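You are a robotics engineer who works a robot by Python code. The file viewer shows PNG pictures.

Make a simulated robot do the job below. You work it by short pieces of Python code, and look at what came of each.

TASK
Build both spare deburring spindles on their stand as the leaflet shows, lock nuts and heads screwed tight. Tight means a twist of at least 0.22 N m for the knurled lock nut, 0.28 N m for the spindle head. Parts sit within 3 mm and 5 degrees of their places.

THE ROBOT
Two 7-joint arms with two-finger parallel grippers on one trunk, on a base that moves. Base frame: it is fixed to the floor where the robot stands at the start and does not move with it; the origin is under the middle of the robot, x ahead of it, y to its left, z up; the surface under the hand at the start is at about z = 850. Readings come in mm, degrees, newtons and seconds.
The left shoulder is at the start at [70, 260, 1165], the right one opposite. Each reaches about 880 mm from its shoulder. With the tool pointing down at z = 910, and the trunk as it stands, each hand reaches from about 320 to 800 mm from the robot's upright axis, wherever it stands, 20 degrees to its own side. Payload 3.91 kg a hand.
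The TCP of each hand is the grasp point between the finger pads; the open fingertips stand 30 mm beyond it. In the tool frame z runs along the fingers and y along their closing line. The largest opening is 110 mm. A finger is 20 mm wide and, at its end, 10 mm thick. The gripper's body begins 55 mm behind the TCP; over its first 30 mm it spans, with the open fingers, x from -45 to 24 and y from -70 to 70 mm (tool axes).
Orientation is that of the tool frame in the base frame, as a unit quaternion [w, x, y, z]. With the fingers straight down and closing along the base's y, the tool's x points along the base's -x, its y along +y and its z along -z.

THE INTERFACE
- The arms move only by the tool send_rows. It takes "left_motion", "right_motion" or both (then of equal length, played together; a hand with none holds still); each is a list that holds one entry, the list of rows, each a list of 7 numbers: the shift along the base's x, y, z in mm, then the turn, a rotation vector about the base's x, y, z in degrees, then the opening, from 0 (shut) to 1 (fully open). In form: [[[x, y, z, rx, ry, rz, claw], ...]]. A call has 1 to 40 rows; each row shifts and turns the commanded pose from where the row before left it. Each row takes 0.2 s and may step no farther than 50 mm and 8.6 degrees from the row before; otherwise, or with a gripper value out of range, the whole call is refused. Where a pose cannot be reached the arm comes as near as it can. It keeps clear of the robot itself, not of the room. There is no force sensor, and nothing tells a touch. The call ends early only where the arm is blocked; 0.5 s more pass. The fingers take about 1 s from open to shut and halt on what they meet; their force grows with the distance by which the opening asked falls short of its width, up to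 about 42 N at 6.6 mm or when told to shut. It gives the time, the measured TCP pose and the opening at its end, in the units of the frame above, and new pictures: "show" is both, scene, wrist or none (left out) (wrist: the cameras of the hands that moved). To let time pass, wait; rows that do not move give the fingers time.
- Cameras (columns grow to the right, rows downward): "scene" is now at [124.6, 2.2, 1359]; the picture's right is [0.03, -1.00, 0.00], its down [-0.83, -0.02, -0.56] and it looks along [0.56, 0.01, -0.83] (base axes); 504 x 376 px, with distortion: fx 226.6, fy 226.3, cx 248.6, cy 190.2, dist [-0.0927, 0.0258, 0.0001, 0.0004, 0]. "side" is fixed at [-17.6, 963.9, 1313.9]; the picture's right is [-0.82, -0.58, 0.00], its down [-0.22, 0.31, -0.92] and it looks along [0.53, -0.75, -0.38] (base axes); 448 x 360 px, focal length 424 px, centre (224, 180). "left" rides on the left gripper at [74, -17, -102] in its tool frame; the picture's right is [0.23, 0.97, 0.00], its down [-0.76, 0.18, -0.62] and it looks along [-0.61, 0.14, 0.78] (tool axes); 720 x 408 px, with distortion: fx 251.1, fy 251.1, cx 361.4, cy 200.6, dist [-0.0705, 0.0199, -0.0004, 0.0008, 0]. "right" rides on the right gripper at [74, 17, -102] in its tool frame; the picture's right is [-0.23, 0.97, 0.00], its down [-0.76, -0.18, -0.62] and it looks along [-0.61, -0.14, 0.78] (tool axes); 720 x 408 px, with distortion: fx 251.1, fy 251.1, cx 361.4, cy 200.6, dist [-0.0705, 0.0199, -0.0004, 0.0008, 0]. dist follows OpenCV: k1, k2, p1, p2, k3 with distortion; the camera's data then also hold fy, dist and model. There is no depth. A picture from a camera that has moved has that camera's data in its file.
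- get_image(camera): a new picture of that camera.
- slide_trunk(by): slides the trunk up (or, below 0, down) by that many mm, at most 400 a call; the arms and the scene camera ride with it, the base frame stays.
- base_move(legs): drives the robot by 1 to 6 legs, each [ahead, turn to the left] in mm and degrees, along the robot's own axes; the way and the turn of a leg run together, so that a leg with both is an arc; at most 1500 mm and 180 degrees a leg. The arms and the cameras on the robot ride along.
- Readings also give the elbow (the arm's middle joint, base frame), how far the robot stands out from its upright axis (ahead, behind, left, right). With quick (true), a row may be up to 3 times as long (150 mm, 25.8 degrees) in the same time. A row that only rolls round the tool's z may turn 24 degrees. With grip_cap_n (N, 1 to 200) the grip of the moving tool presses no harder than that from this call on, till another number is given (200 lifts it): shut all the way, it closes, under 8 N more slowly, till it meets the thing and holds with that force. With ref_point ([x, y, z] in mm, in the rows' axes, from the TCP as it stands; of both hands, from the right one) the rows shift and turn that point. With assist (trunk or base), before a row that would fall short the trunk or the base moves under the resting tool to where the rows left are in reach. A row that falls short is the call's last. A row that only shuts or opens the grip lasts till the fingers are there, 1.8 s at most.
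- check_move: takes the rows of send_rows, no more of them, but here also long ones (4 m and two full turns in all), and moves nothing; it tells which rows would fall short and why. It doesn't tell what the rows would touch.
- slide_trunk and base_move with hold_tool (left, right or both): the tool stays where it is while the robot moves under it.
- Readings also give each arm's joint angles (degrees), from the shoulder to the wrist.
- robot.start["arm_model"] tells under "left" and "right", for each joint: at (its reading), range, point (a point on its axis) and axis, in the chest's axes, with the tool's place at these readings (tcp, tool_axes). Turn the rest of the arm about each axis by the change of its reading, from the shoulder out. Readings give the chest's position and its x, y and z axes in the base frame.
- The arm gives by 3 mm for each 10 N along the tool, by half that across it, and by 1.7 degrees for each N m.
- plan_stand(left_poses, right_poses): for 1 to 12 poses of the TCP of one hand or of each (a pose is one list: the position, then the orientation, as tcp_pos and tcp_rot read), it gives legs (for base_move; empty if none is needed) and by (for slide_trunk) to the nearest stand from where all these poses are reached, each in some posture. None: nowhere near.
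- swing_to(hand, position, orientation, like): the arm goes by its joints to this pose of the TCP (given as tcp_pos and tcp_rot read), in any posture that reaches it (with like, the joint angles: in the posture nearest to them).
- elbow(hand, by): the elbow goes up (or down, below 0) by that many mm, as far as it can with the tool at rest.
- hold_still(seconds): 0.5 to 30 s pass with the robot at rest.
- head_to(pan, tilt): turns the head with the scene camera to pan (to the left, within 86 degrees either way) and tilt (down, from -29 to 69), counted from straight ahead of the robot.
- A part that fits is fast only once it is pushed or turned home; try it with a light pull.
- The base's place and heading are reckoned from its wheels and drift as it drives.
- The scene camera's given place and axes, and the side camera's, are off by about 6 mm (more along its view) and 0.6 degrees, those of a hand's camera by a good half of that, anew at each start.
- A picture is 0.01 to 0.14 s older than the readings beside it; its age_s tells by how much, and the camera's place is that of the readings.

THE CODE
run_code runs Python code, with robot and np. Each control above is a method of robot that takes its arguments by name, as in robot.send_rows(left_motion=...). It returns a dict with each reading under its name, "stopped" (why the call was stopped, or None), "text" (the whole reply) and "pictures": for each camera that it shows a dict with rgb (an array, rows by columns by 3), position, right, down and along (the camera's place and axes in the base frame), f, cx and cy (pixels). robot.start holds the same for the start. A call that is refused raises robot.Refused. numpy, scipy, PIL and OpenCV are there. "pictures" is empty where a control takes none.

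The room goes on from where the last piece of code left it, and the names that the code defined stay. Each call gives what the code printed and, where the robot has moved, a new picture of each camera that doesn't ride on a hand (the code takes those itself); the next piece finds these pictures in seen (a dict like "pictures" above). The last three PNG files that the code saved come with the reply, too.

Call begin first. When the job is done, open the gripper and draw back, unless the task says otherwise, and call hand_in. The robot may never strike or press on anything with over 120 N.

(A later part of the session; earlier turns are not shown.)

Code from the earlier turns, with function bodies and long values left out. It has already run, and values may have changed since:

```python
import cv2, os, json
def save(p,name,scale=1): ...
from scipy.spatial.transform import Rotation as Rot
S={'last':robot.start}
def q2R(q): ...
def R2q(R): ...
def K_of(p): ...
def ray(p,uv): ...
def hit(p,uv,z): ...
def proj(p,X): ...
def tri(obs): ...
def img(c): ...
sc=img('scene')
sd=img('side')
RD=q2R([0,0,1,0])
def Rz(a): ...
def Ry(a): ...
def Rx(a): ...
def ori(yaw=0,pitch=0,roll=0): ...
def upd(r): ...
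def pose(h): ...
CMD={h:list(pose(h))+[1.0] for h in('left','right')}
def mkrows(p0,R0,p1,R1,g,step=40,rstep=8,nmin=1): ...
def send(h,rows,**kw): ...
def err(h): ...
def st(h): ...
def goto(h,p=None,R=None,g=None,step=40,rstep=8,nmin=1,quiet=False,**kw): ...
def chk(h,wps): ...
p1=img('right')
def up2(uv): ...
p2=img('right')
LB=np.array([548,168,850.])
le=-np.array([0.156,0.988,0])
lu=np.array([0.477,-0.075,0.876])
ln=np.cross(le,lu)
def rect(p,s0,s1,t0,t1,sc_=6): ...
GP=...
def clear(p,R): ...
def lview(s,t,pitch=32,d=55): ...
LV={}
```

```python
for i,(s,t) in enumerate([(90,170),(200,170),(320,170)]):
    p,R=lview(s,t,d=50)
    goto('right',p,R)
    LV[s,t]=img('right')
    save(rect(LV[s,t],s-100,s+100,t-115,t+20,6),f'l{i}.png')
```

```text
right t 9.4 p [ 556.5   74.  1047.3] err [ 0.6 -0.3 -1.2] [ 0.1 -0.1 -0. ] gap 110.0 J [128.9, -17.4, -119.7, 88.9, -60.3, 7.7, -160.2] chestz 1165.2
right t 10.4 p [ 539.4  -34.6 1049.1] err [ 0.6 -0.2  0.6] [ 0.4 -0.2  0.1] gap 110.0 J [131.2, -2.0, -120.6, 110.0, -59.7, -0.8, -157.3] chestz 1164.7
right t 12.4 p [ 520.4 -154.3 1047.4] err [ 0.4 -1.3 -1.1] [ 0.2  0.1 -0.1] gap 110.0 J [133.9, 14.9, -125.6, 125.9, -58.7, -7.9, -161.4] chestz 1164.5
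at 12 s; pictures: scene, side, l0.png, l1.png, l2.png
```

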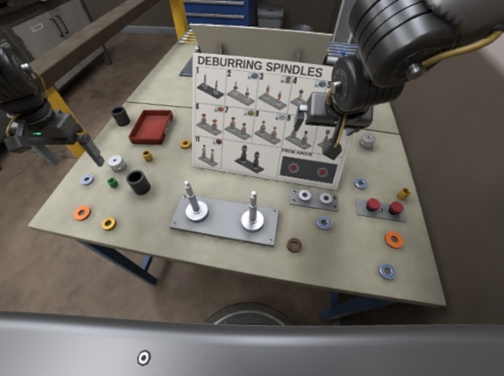

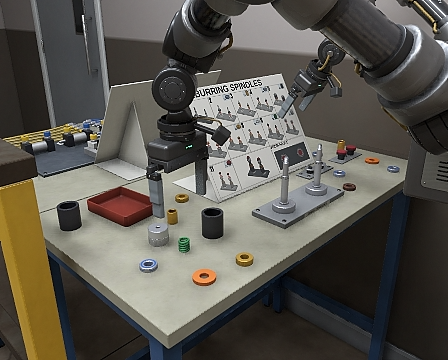

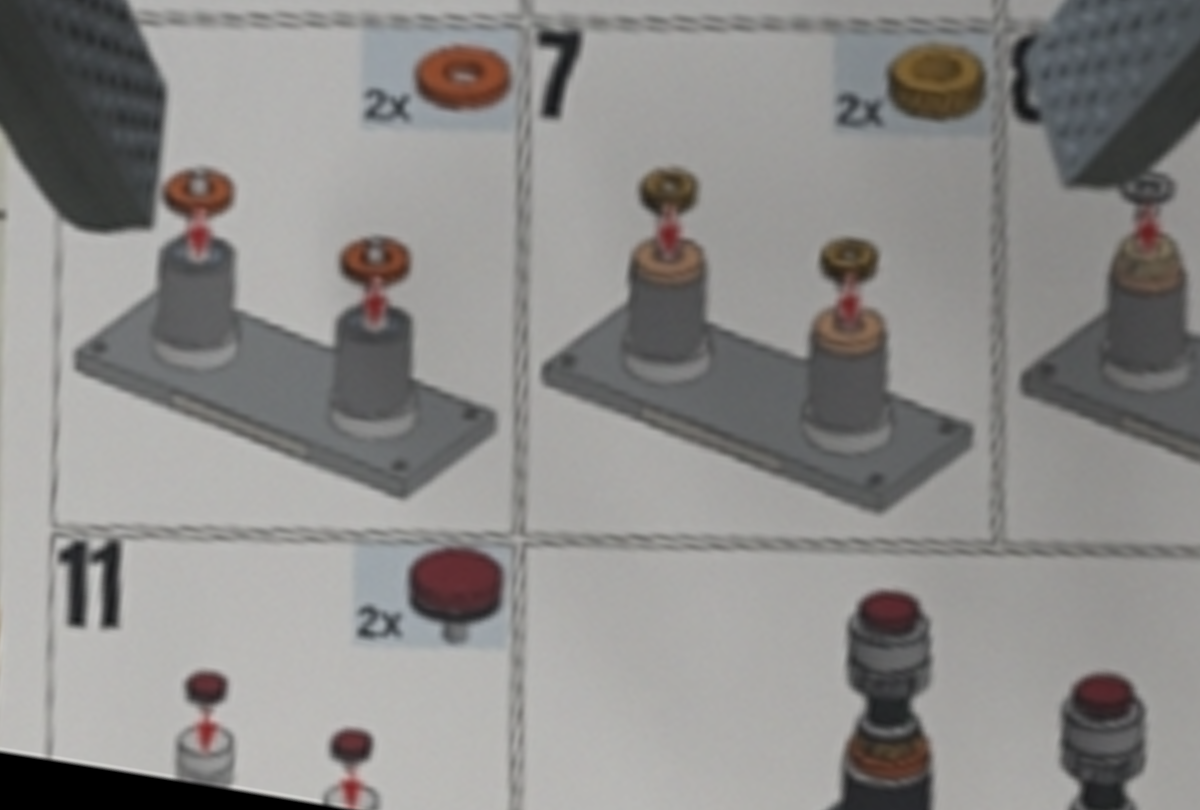

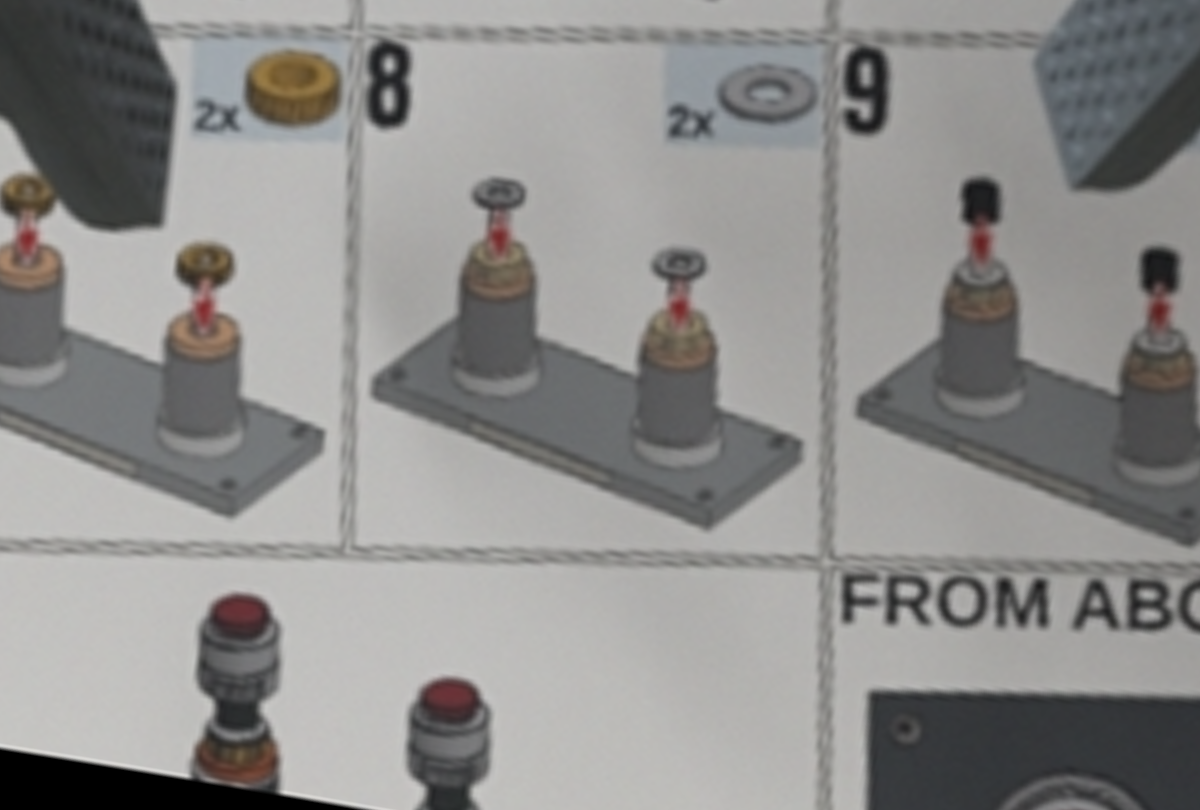

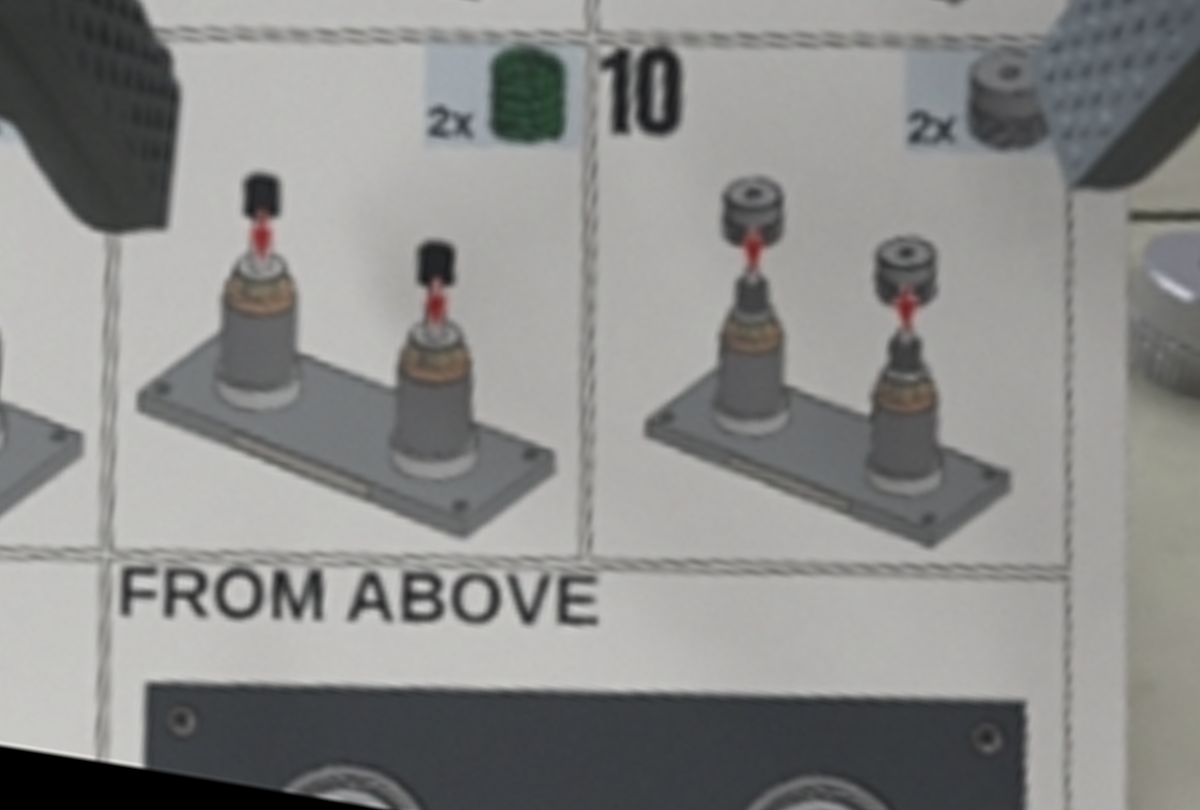

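```python
p,R=lview(150,110,pitch=28,d=50)
goto('right',(p[0]+10,-100,p[2]+30),R)
goto('right',p+[0,0,30],R);goto('right',p,R)
LV[150,110]=img('right')
save(rect(LV[150,110],10,260,0,110,6),f'l0.png')
save(np.rot90(LV[150,110]['rgb'],2),'a.png',2)
```

```text
right t 13.2 p [ 530.  -100.9 1024.3] err [ 0.3 -0.9 -2.7] [-0.3  0.1  0. ] gap 110.0 J [129.9, 6.9, -124.2, 117.3, -57.6, -2.7, -160.7] chestz 1164.5
right t 14.2 p [ 518.3   20.8 1025.9] err [-1.4  1.4 -1.1] [-0.4  0.1 -0.1] gap 110.0 J [128.4, -9.5, -118.0, 103.7, -60.8, 4.2, -155.0] chestz 1164.8
right t 14.8 p [520.4  21.4 995.6] err [ 0.7  2.  -1.4] [-0.3  0.1  0. ] gap 110.0 J [125.6, -11.0, -120.5, 104.0, -59.1, 0.9, -153.6] chestz 1164.6
at 15 s; pictures: scene, side, l0.png, a.png
```

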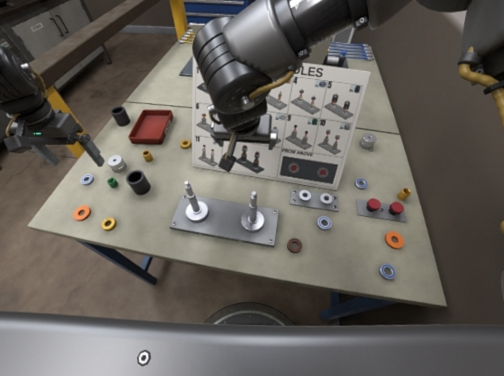

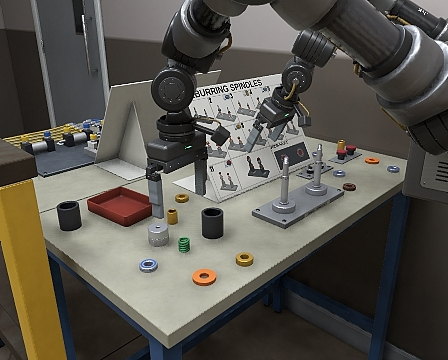

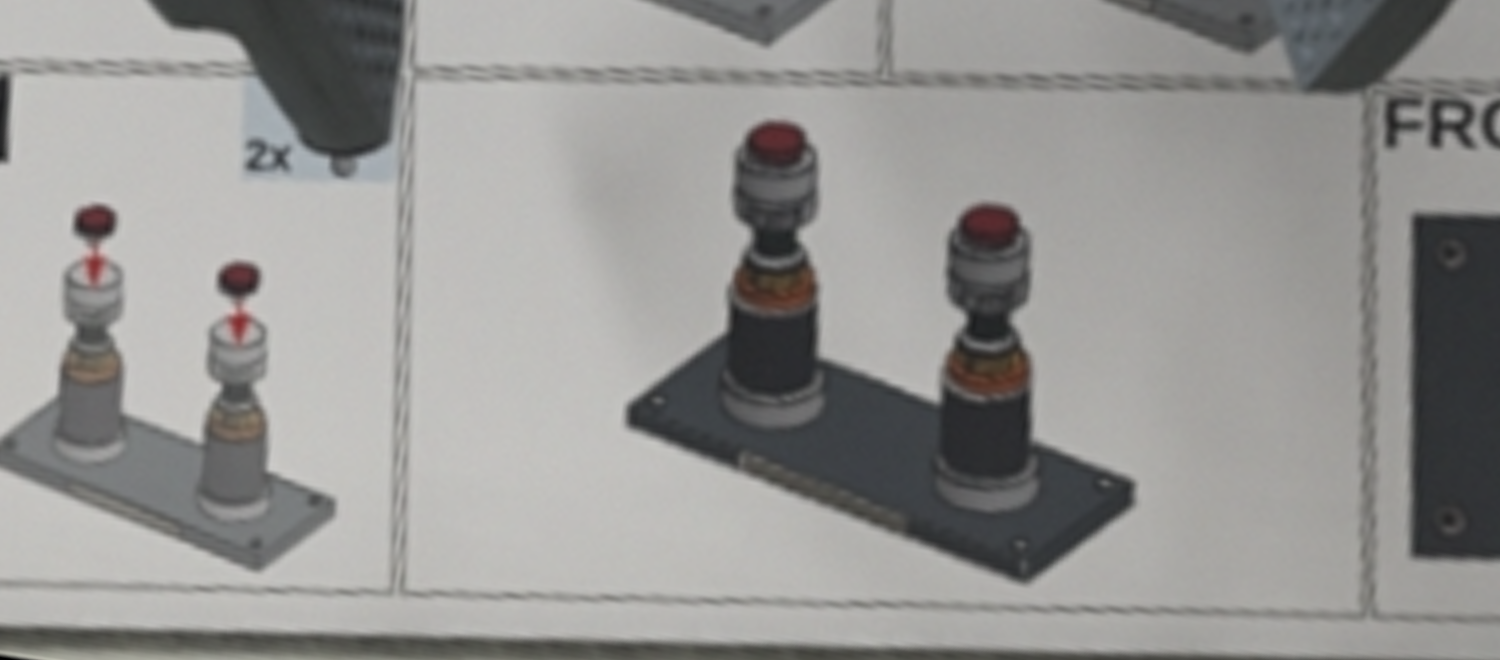

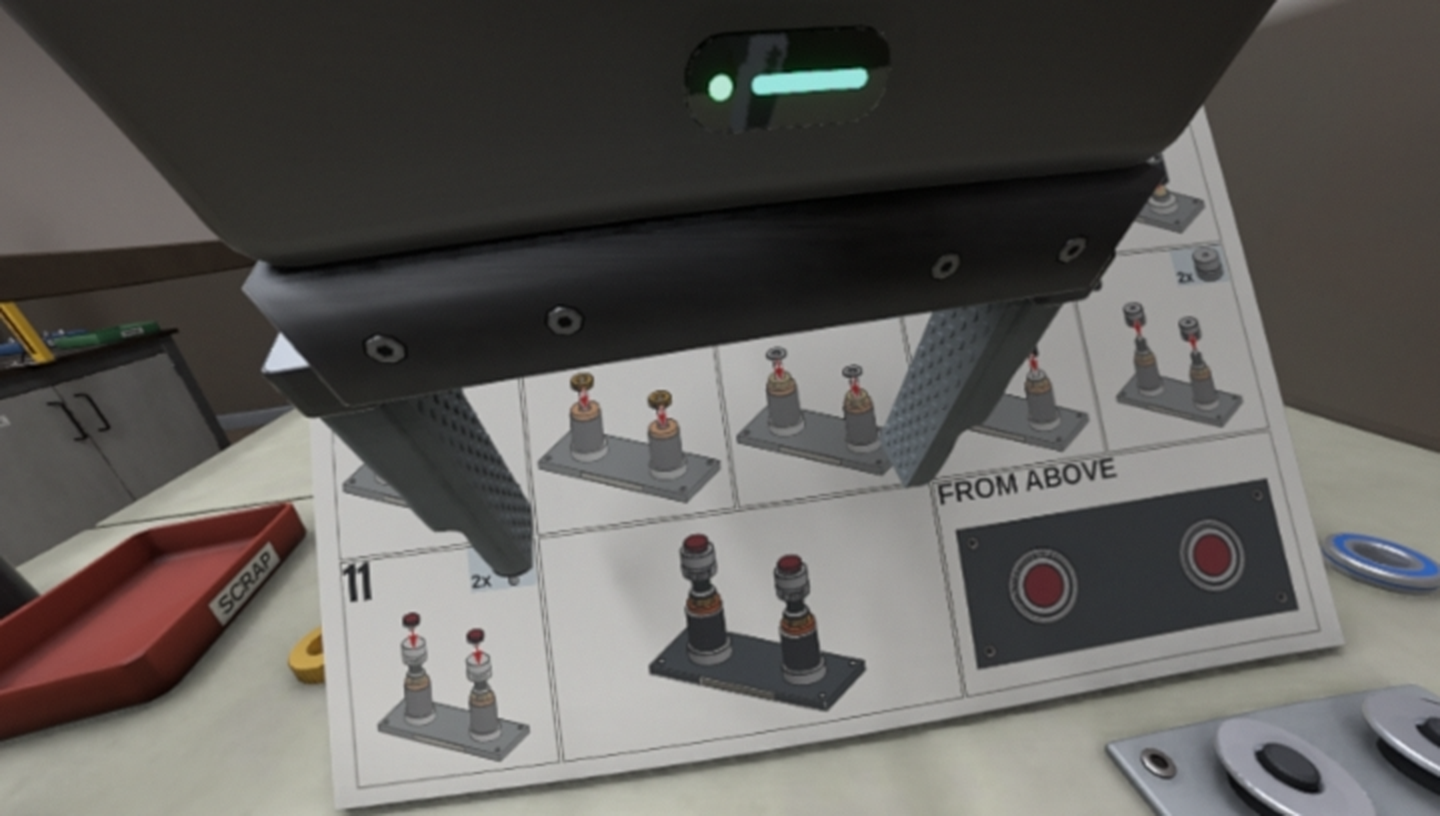

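```python
goto('right',(480,-30,1080),ori(0,20))
goto('right',(400,-260,1080),ori(0,0))
V={}
V['r1']=img('right'); save(np.rot90(V['r1']['rgb'],2),'a.png',2)
goto('right',(500,-340,1060),ori(0,0))
V['r2']=img('right'); save(np.rot90(V['r2']['rgb'],2),'b.png',2)
```

```text
right t 16.4 p [ 479.7  -31.4 1080.3] err [-0.3 -1.4  0.3] [-0.1 -0.1 -0. ] gap 110.0 J [135.4, 2.1, -113.8, 113.1, -59.7, 14.7, -160.3] chestz 1164.7
right t 19.1 p [ 417.7 -208.5 1078.4] err [17.7 51.5 -1.6] [-0.3 -4.1 -0.3] gap 110.0 J [154.5, 17.0, -146.5, 129.9, -33.5, 27.6, -172.4] chestz 1165.0
right t 19.6 p [ 417.5 -210.2 1079.2] err [-82.5 129.8  19.2] [-0.3 -4.1 -0.3] gap 110.0 J [154.3, 17.0, -146.6, 129.5, -33.6, 27.7, -172.8] chestz 1165.0
at 20 s; pictures: scene, side, a.png, b.png
```

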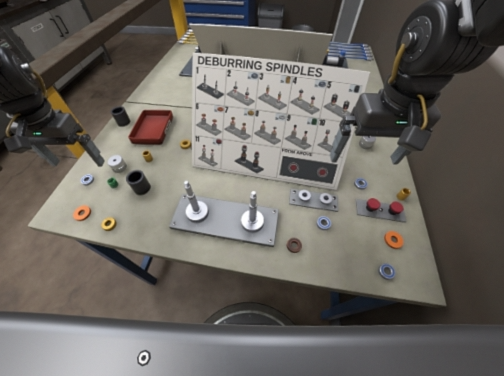

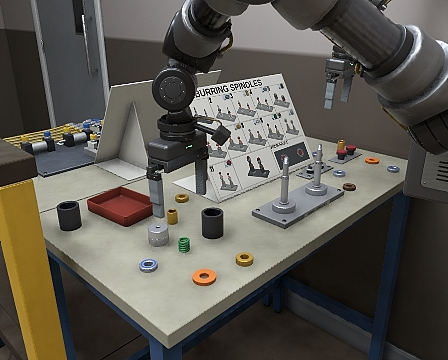

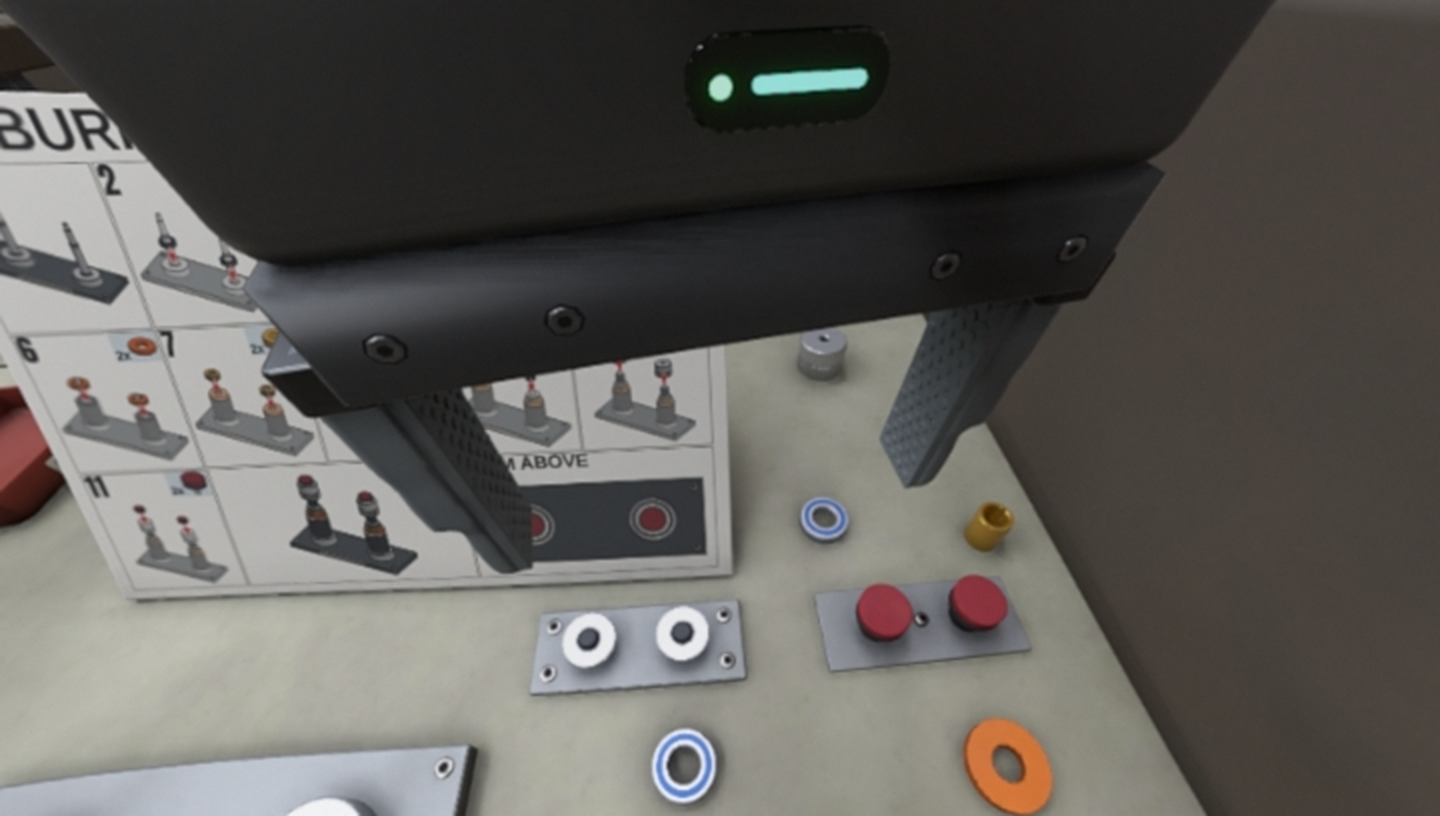

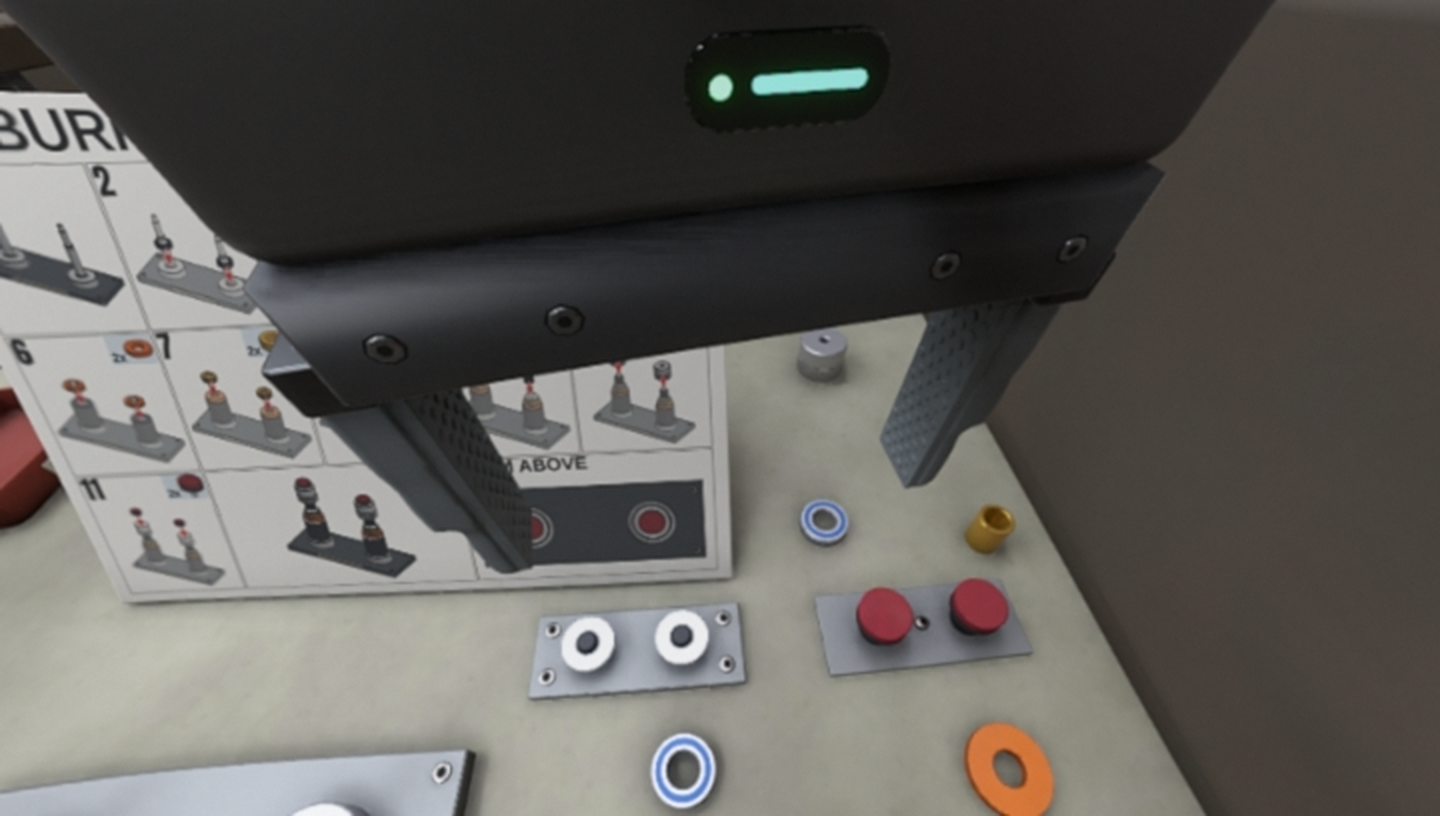

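```python
print(S['last']['text']); print(S['last'].keys())
```

```text
clock: 19.6
left_tcp_pos: [466.6, 425.9, 999.9]
left_tcp_rot: [0.0, 0.0, 1.0, 0.0]
left_finger_gap: 110.1
left_joint angles: [-36.2, 138.1, 19.9, 112.5, -50.9, 24.4, 145.2]
left_elbow: [266.1, 506.9, 1380.4]
right_tcp_pos: [417.5, -210.2, 1079.2]
right_tcp_rot: [0.036, 0.003, 0.999, -0.003]
right_finger_gap: 110.0
right_joint angles: [154.3, 17.0, -146.6, 129.5, -33.6, 27.7, -172.8]
right_elbow: [251.5, -355.8, 1483.6]
right hand out of reach, approached as far as the arm can: row 1 (row 1: joint 3, 7 at its end (1 is at the shoulder); short by 31.0 mm and 0.0 degrees)
right joints allow a turn about the tool's z of: [340.0, 0.0]
trunk travel left (down, up): [-675.0, 265.0]
robot x, y, heading: [-0.4, -1.8, -0.2]
stands out: [520.0, 284.0, 588.0, 428.0]
chest position: [0.3, 1.0, 1165.0]
chest axes: [[1.0, 0.0, -0.0002], [0.0, 1.0, -0.0002], [0.0002, 0.0002, 1.0]]
head pan, tilt: [1.5, 55.9]
dict_keys(['stopped', 'text', 'clock', 'left_tcp_pos', 'left_tcp_rot', 'left_finger_gap', 'left_joint angles', 'left_elbow', 'right_tcp_pos', 'right_tcp_rot', 'right_finger_gap', 'right_joint angles', 'right_elbow', 'right hand out of reach, approached as far as the arm can', "right joints allow a turn about the tool's z of", 'trunk travel left (down, up)', 'robot x, y, heading', 'stands out', 'chest position', 'chest axes', 'head pan, tilt', 'pictures'])
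at 20 s; pictures: none, as the robot has not moved
```

```python
AM=robot.start['arm_model']
from scipy.optimize import least_squares
def fk(h,q,chest=(0,0,1165.),pts=False):
    m=AM[h];R=np.eye(3);t=np.zeros(3);P=[]
    for i in range(7):
        a=np.array(m['axis'][i]);a=a/np.linalg.norm(a);p=np.array(m['point'][i])
        P.append(R@p+t+chest)
        Ri=Rot.from_rotvec(a*np.radians(q[i]-m['at'][i])).as_matrix()
        t=R@(p-Ri@p)+t;R=R@Ri
    T=R@np.array(m['tcp'])+t+chest
    Rt=Rot.from_matrix(R@np.array(m['tool_axes']).T)
    return (T,Rt,np.array(P)) if pts else (T,Rt)
r=S['last'];T,R,P=fk('right',r['right_joint angles'],np.array(r['chest position']),True);print(T,R2q(R),P)
def ik(h,p,R,q0,chest=(0,0,1165.),w=0.02):
    rg=np.array(AM[h]['range']);chest=np.array(chest,float)
    q0=np.clip(q0,rg[:,0]+1e-3,rg[:,1]-1e-3)
    def f(q):
        T,Rt=fk(h,q,chest); return np.r_[T-p,3*(Rt*R.inv()).as_rotvec(degrees=True),w*(q-q0)]
    s=least_squares(f,q0,bounds=(rg[:,0],rg[:,1]),max_nfev=60)
    return s.x,np.linalg.norm(s.fun[:6])
def iks(h,p,R,n=25,chest=(0,0,1165.)):
    rg=np.array(AM[h]['range']);out=[]
    for i in range(n):
        q,e=ik(h,np.array(p,float),R,rg[:,0]+np.random.rand(7)*(rg[:,1]-rg[:,0]),chest,w=0.003)
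        if e<1: out.append((np.minimum(q-rg[:,0],rg[:,1]-q).min(),q,fk(h,q,np.array(chest),True)[2][3]))
    out.sort(key=lambda x:x[1][0]);return out
for p in [(373,0,1000),(332,-347,880),(255,-306,880)]:
    print(p)
    for m,q,e in iks('right',p,ori(-60)): print(round(m),q,e)
```

```text
[ 419.1 -210.  1079.4] [0.03647628145304935, 0.0024334032173225235, 0.9993286501623129, -0.002410063258395318] [[  70.1 -187.  1165. ]
 [  70.1 -259.4 1165. ]
 [ 117.1 -292.6 1262.9]
 [ 252.4 -353.8 1484.5]
 [ 364.6 -213.  1334.8]
 [ 405.2 -209.  1268.9]
 [ 409.2 -209.3 1214.1]]
(373, 0, 1000)
0 [107.3   0.2 -87.6 117.3 -84.   16.4 -91.7] [ 430.9 -231.  1278.9]
0 [107.3   0.2 -87.6 117.3 -84.   16.4 -91.7] [ 430.9 -231.  1278.9]
17 [ 118.    -0.3 -100.5  118.4  -67.1   19.6  -89.9] [ 406.5 -227.8 1337.7]
21 [ 126.    -2.3 -110.2  119.1  -53.8   21.5  -88.1] [ 380.9 -215.9 1378.1]
20 [ 126.6   -2.6 -110.9  119.2  -52.8   21.7  -87.9] [ 378.7 -214.6 1381.1]
(332, -347, 880)
2 [ -50.7  141.6   16.2  142.1  -37.2  -11.2 -132.3] [ 322.4 -488.6 1333.3]
0 [ -49.2  147.     9.3  141.9  -28.9  -11.8 -133.6] [ 332.  -462.4 1351. ]
0 [ -49.2  147.     9.3  141.9  -28.9  -11.8 -133.6] [ 332.  -462.4 1351. ]
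0 [  96.   -23.   103.8  143.9   78.7   -5.9 -149.6] [ 428.7 -140.2 1195.4]
0 [  98.4   59.7 -107.3  144.   -80.6   -5.5 -126.8] [ 285.5 -572.1 1187.7]
0 [  98.5   59.6 -107.4  144.   -80.6   -5.6 -126.8] [ 285.6 -572.1 1187.9]
0 [  98.5   59.6 -107.4  144.   -80.6   -5.6 -126.8] [ 285.6 -572.  1188. ]
0 [  98.5   59.6 -107.5  144.   -80.6   -5.6 -126.8] [ 285.6 -572.  1188. ]
1 [ 109.3  -17.5  123.4  142.8   58.5   -9.1 -147.3] [ 423.4 -171.4 1271. ]
2 [ 114.5  -13.7  131.6  142.5   49.2  -10.2 -146. ] [ 418.  -193.4 1300.9]
0 [ 122.9   -4.   147.   141.9   30.   -11.8 -143.1] [ 401.9 -250.8 1349. ]
0 [ 122.9   -4.   147.   141.9   30.   -11.8 -143.1] [ 401.9 -250.8 1349. ]
(255, -306, 880)
at 20 s; pictures: none, as the robot has not moved
```

```python
CMD['right'][0],CMD['right'][1]=pose('right')
r=upd(robot.head_to(pan=-50,tilt=55)); h1=r['pictures']['scene']; save(h1,'a.png',2)
r=upd(robot.head_to(pan=45,tilt=50)); h2=r['pictures']['scene']; save(h2,'b.png',2)
r=upd(robot.head_to(pan=0,tilt=45)); h3=r['pictures']['scene']; save(h3,'c.png',2)
```

```text
at 25 s; pictures: scene, side, a.png, b.png, c.png
```

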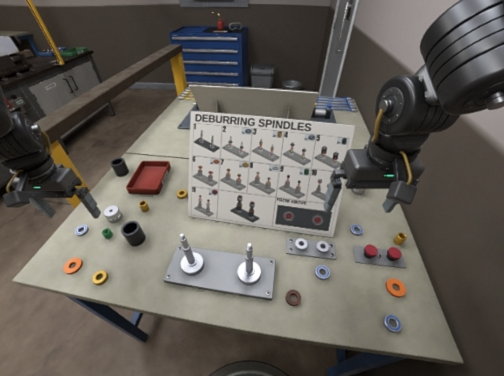

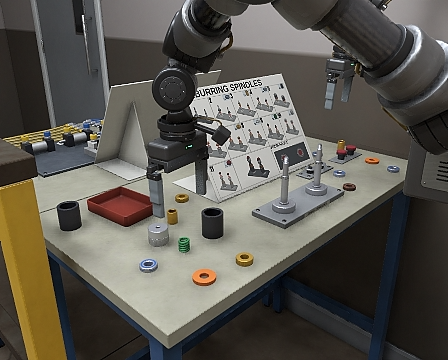

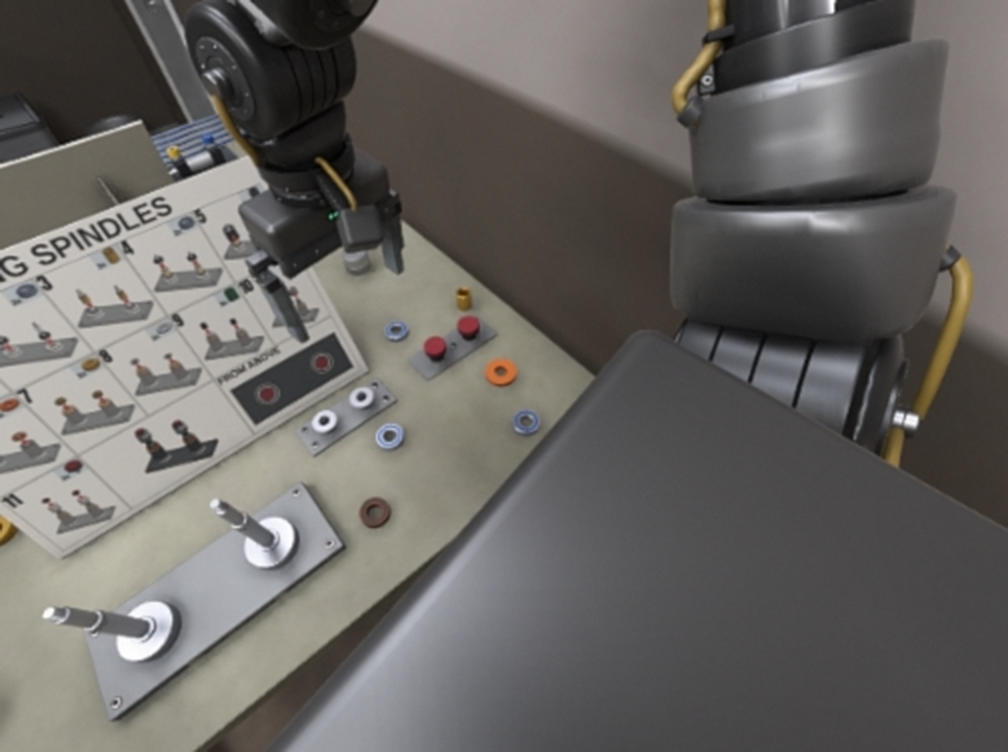

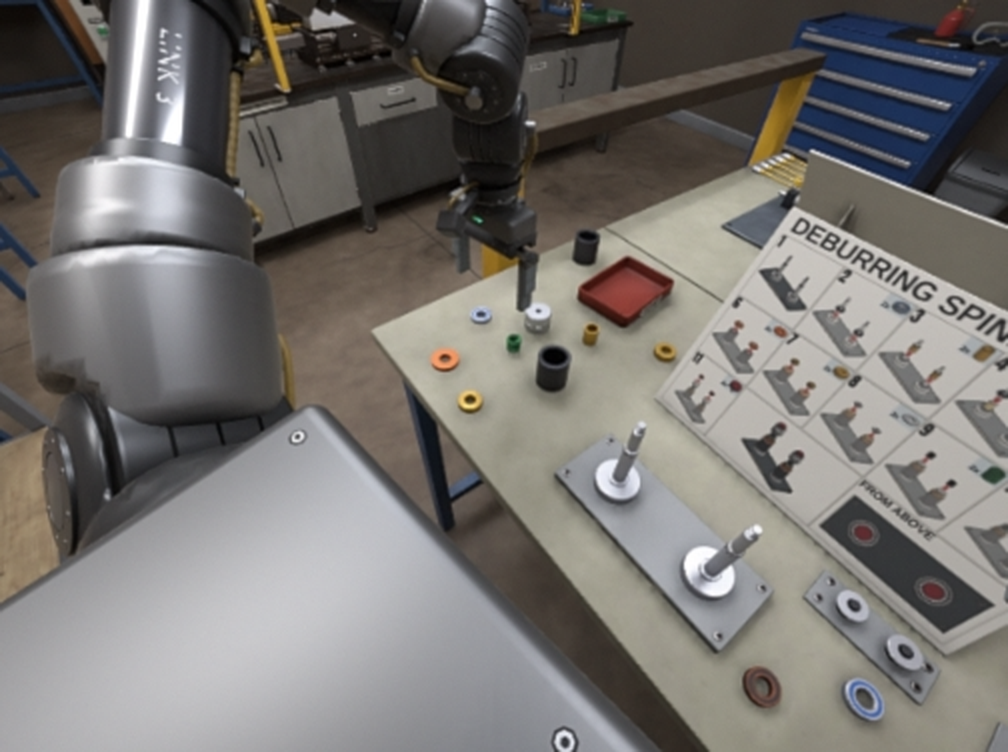

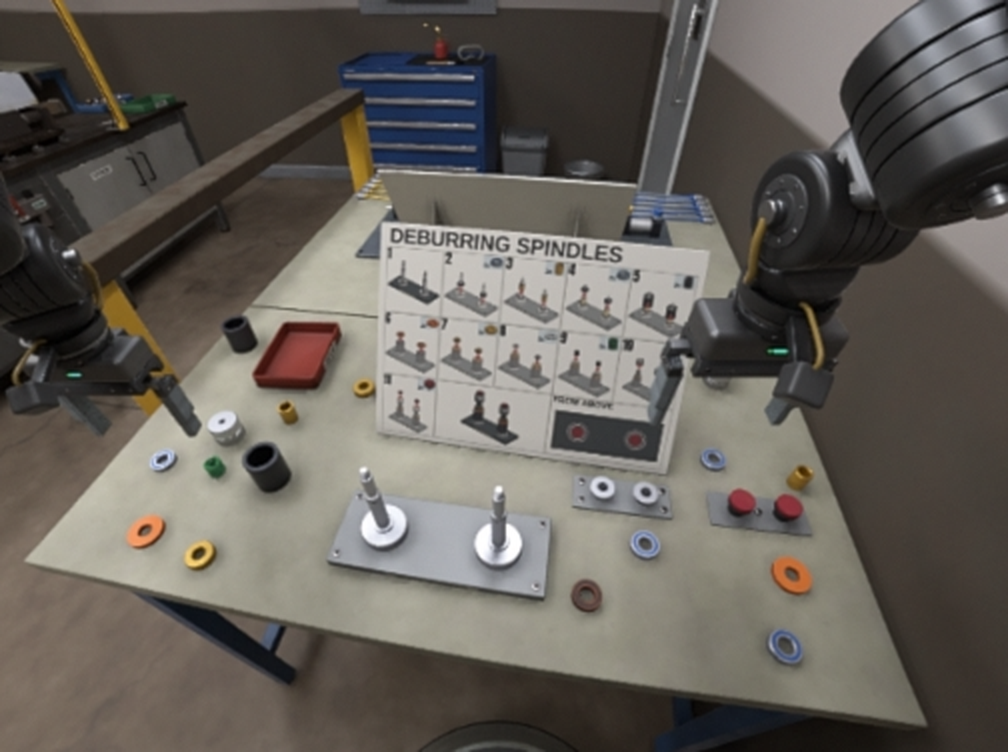

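```python
obs=[(h1,(380/2,33/2)),(h1,(680/2,178/2)),(h3,(720/2,58/2)),(p2,up2((1175,157))),(p2,up2((1438,93))),(p1,up2((1075,312))),(p1,up2((1438,222))),(sd,(330/3,113/3)),(sd,(990/3,175/3))]
def f(x):
    y0,k,z=x;a=np.array([0,y0,z]);d=np.array([1,k,0]);o_=[]
    for p,uv in obs:
        o,v=ray(p,uv);n=np.cross(d,a-o);o_.append(n@v/np.linalg.norm(n)*250)
    return o_
s=least_squares(f,[-500,-0.15,1200]);print(s.x[0],s.x[1],s.x[2],s.fun)
for uv in [(890,610),(800,268)]: print(hit(sc,(uv[0]/2,uv[1]/2),850))
```

```text
-411.12691596966306 -0.1609391338338914 1144.1071851267723 [-0.4  0.1  0.1 -0.1  0.1  0.6 -0.8  0.5  0.8]
[ 183.9 -415.5  850. ]
[ 716.4 -503.1  850. ]
at 25 s; pictures: none, as the robot has not moved
```

```python
import time
def short(r): return [k+' '+str(v) for k,v in r.items() if 'out of reach' in k or 'blocked' in k or 'short' in k]
def send(h,rows,**kw):
    for i in range(0,len(rows),40):
        rr=rows[i:i+40]
        r=upd(robot.send_rows(**{h+'_motion':[rr]},**kw))
        for x in rr:
            CMD[h][0]=CMD[h][0]+np.array(x[:3]); CMD[h][1]=Rot.from_rotvec(x[3:6],degrees=True)*CMD[h][1]; CMD[h][2]=x[6]
        if r['stopped'] or short(r):
            CMD[h][0],CMD[h][1]=pose(h)
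            st(h)
            raise RuntimeError('STOPPED %s %s'%(r['stopped'],short(r)))
    return r
def st(h):
    r=S['last'];p,R=pose(h);e=err(h)
    print(h,'t',r['clock'],'p',p,'err',np.round(e[0],1),np.round(e[1],1),'gap',r[h+'_finger_gap'],'J',np.round(r[h+'_joint angles']).astype(int),'elb',np.round(r[h+'_elbow']).astype(int),'cz',r['chest position'][2])
print(chk('left',[((466,425,1060),ori(0)),((560,350,1060),ori(0)),((700,400,1060),ori(0))]))
goto('left',(466,425,1060),ori(0)); goto('left',(545,350,1060),ori(0))
V['l1']=img('left'); save(np.rot90(V['l1']['rgb'],2),'a.png',2)
```

```text
left hand would fall short: row 3 (row 3: joint 2, 5 at its end (1 is at the shoulder); short by 113.0 mm and 0.0 degrees; another posture of the arm reaches the last pose; with assist the robot looks for a place from which the rows are in reach)
left t 25.8 p [ 467.1  423.4 1059. ] err [ 1.1 -1.6 -1. ] [-0.  0.  0.] gap 110.1 J [-32 137  27 110 -62  31 142] elb [ 241  510 1392] cz 1163.9
left t 27.0 p [ 544.6  350.2 1061. ] err [-0.4  0.2  1. ] [ 0.1  0.1 -0. ] gap 110.1 J [-47 146  44  95 -68  33 143] elb [ 323  450 1368] cz 1165.7
at 27 s; pictures: scene, side, a.png
```

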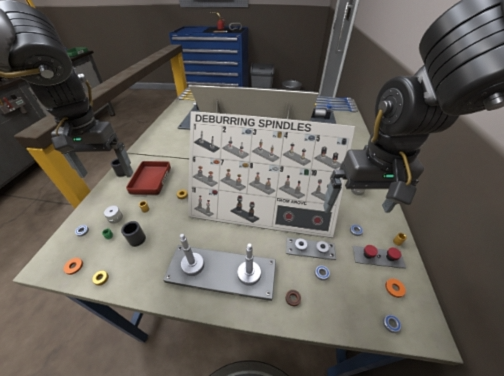

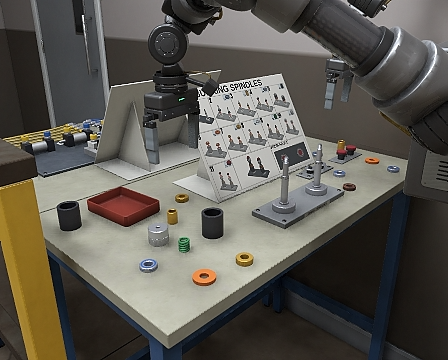

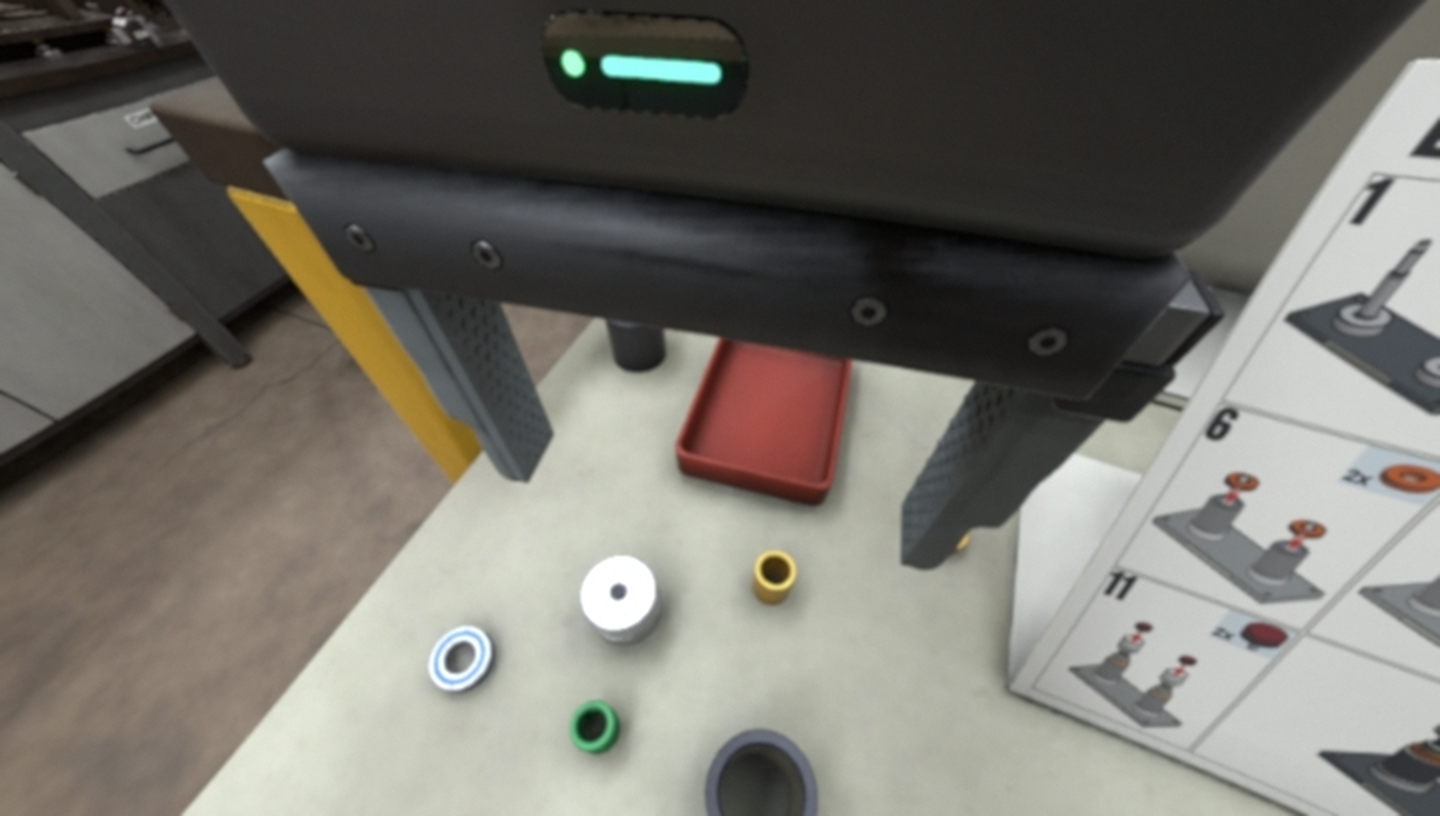

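```python
_A={h:np.array([np.array(a)/np.linalg.norm(a) for a in AM[h]['axis']]) for h in AM}
_P={h:np.array(AM[h]['point'],float) for h in AM}
_K={h:np.array([[[0,-a[2],a[1]],[a[2],0,-a[0]],[-a[1],a[0],0]] for a in _A[h]]) for h in AM}
_K2={h:_K[h]@_K[h] for h in AM}
_RG={h:np.array(AM[h]['range'],float) for h in AM}
def fkj(h,q):
    d=np.radians(np.array(q)-AM[h]['at']);Rs=np.eye(3)+np.sin(d)[:,None,None]*_K[h]+(1-np.cos(d))[:,None,None]*_K2[h]
    R=np.eye(3);t=np.zeros(3);P=np.zeros((7,3));A=np.zeros((7,3))
    for i in range(7):
        p=_P[h][i];P[i]=R@p+t;A[i]=R@_A[h][i];R=R@Rs[i];t=P[i]-R@p
    T=R@AM[h]['tcp']+t;Rt=R@np.array(AM[h]['tool_axes']).T
    J=np.vstack([np.cross(A,T-P).T,200*A.T])*np.pi/180
    return T,Rt,P,J
def ik2(h,p,Rm,q0,it=60,center=0.0):
    rg=_RG[h];q=np.clip(np.array(q0,float),rg[:,0],rg[:,1])
    for k in range(it):
        T,Rt,P,J=fkj(h,q)
        e=np.r_[p-T,200*cv2.Rodrigues(Rm@Rt.T)[0][:,0]]
        n=np.linalg.norm(e)
        if n<0.3 and (center==0 or k>25):break
        act=np.ones(7)
        for _ in range(3):
            Ja=J*act;Ji=Ja.T@np.linalg.inv(Ja@Ja.T+(0.02+n*0.002)*np.eye(6));dq=Ji@e
            if center:
                g=1/(q-rg[:,0]+5)**2-1/(rg[:,1]-q+5)**2
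                dq+=(np.diag(act)-Ji@Ja)@np.clip(center*g,-4,4)
            bad=((q<=rg[:,0])&(dq<0))|((q>=rg[:,1])&(dq>0))
            if not bad.any():break
            act[bad]=0
        m=np.abs(dq).max()
        if m>20:dq*=20/m
        q=np.clip(q+dq,rg[:,0],rg[:,1])
    return q,n,P
def marg(h,q): rg=_RG[h]; return np.minimum(q-rg[:,0],rg[:,1]-q).min()
def iks(h,p,R,n=40,chest=(0,0,1165.),hd=0,center=0):
    rg=_RG[h];out=[];H=Rz(hd);pc=H.inv().apply(np.array(p,float)-chest);Rm=(H.inv()*R).as_matrix()
    for i in range(n):
        q,e,P=ik2(h,pc,Rm,rg[:,0]+np.random.rand(7)*(rg[:,1]-rg[:,0]),center=center)
        if e<1 and not any(np.abs(q-o[1]).max()<8 for o in out): out.append((marg(h,q),q,H.apply(P)+chest))
    out.sort(key=lambda x:x[1][0]);return out
def show_iks(*a,**k):
    print(a[0],a[1],np.round((a[2]*RD.inv()).as_euler('ZYX',degrees=True)),k)
    for m,q,P in iks(*a,**k): print('  ',round(m),np.round(q).astype(int),np.round(P[3]).astype(int))
t0=time.time()
for p in [(396,144,1000),(373,0,1000),(385,453,880),(700,400,1060),(749,468,910)]:
    show_iks('left',p,ori(60),center=3000)
print(time.time()-t0)
```

```text
left (396, 144, 1000) [60.  0.  0.] {'center': 3000}
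   13 [ 121   22 -108  131  -67   18 -102] [ 386  372 1343]
   13 [ 128   19 -118  131  -56   18 -102] [ 369  356 1378]
left (373, 0, 1000) [60.  0.  0.] {'center': 3000}
   20 [ 120   -1 -103  119  -64   20  -89] [ 401  226 1348]
   21 [ 126   -2 -111  119  -53   22  -88] [ 380  215 1380]
left (385, 453, 880) [60.  0.  0.] {'center': 3000}
   15 [ -44  126   13  124  -46    3 -157] [ 252  561 1307]
   11 [ -43  136    0  124  -31    4 -155] [ 277  523 1344]
   0 [  96   72 -102  122  -84   -2 -160] [ 215  611 1174]
   5 [ 105   71 -113  122  -79   -1 -160] [ 216  609 1191]
   17 [ 105   -6  115  123   63    1 -144] [ 439  251 1254]
   9 [ 112   70 -124  123  -75   -1 -160] [ 219  606 1208]
   15 [ 118    2  132  124   41    3 -147] [ 414  298 1322]
left (700, 400, 1060) [60.  0.  0.] {'center': 3000}
   0 [  91    8  -22   10   64 -115  -11] [ 445  304 1202]
   1 [  92   17   21   10  -64 -114  106] [ 428  380 1204]
   0 [  95    7  -14    2   62 -106   -9] [ 442  297 1230]
   0 [  96   18   12    2  -62 -106  104] [ 423  384 1230]
left (749, 468, 910) [60.  0.  0.] {'center': 3000}
6.975745677947998
at 27 s; pictures: none, as the robot has not moved
```

```python
def ori2(az=0,tilt=0): return ori(az+180,-tilt)
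print(ori2(0,30).as_matrix())
for p,az,tl in [((700,250,1200),0,45),((749,468,900),15,30),((385,453,880),15,30),((365,370,880),0,0),((640,220,880),0,0),((396,144,905),-20,30),((373,0,905),-35,30),((373,0,1030),-35,30),((373,0,1030),-35,0)]:
    show_iks('left',p,ori2(az,tl),center=3000,n=25)
```

```text
[[ 0.9 -0.   0.5]
 [-0.  -1.  -0. ]
 [ 0.5  0.  -0.9]]
left (700, 250, 1200) [180.  45.   0.] {'center': 3000, 'n': 25}
   7 [119  31 -93  83 -77 -13 -39] [ 370  426 1328]
   0 [141 -23 140  90  42   6  23] [ 312  130 1427]
left (749, 468, 900) [-165.   30.    0.] {'center': 3000, 'n': 25}
   34 [  56   22    5   53  -50  -77 -133] [377 407 998]
   30 [ 59   7  15  54  47 -78 130] [406 312 996]
   18 [ 68  33 -32  44 -66 -50 -98] [ 383  452 1068]
   18 [ 73  35 -49  44 -66 -38 -88] [ 385  459 1093]
   17 [ 74  -1  52  44  67 -46  89] [ 440  278 1081]
   18 [ 78  -2  63  44  66 -36  81] [ 444  275 1101]
   24 [ 86  37 -87  48 -60 -15 -69] [ 388  465 1142]
   21 [ 89  -2  97  49  59 -12  60] [ 449  276 1155]
   31 [  93   37 -108   51  -53   -4  -58] [ 391  462 1171]
   22 [ 94  -1 110  52  53  -4  51] [ 449  281 1178]
left (385, 453, 880) [-165.   30.    0.] {'center': 3000, 'n': 25}
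   5 [-42 134 -15 139  -5 -42 -32] [ 264  539 1334]
   4 [-40 114   6 140 -38 -41 -26] [ 196  603 1266]
   0 [   2   55  -23  141   84 -115  160] [105 565 942]
   2 [ 48  80 -54 141 -82 -37 -20] [ 149  628 1118]
   3 [  93   82 -106  141  -70  -39  -21] [ 155  630 1161]
   4 [114  14 132 140  60 -40 -42] [ 407  375 1296]
   4 [121  21 140 140  45 -41 -40] [ 379  411 1325]
left (365, 370, 880) [180.   0.   0.] {'center': 3000, 'n': 25}
   9 [-50 138  17 135 -40  -5 -19] [ 308  507 1328]
   5 [ 101   62 -110  135  -79   -4  -18] [ 273  580 1194]
   8 [111 -15 124 135  56  -4 -22] [ 424  188 1280]
   3 [123  -3 144 135  31  -5 -22] [ 403  256 1348]
left (640, 220, 880) [180.   0.   0.] {'center': 3000, 'n': 25}
   6 [  95   17 -107   61  -78   11  -45] [ 440  342 1186]
   17 [ 100   15 -122   66  -67   21  -38] [ 439  334 1216]
   1 [104 -22 131  68  61  25  42] [ 425  141 1230]
   4 [107 -19 141  71  51  29  36] [ 424  153 1249]
left (396, 144, 905) [160.  30.   0.] {'center': 3000, 'n': 25}
left (373, 0, 905) [145.  30.   0.] {'center': 3000, 'n': 25}
   7 [ 112   -8 -118  137  -61  -35   16] [ 419  177 1289]
left (373, 0, 1030) [145.  30.   0.] {'center': 3000, 'n': 25}
   4 [ 126    1 -101  140  -63  -13   15] [ 378  238 1385]
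   4 [ 135   -1 -110  140  -51  -14   14] [ 346  225 1423]
left (373, 0, 1030) [145.   0.   0.] {'center': 3000, 'n': 25}
   22 [ 125    0 -103  118  -62   25   -5] [ 384  231 1376]
at 27 s; pictures: none, as the robot has not moved
```

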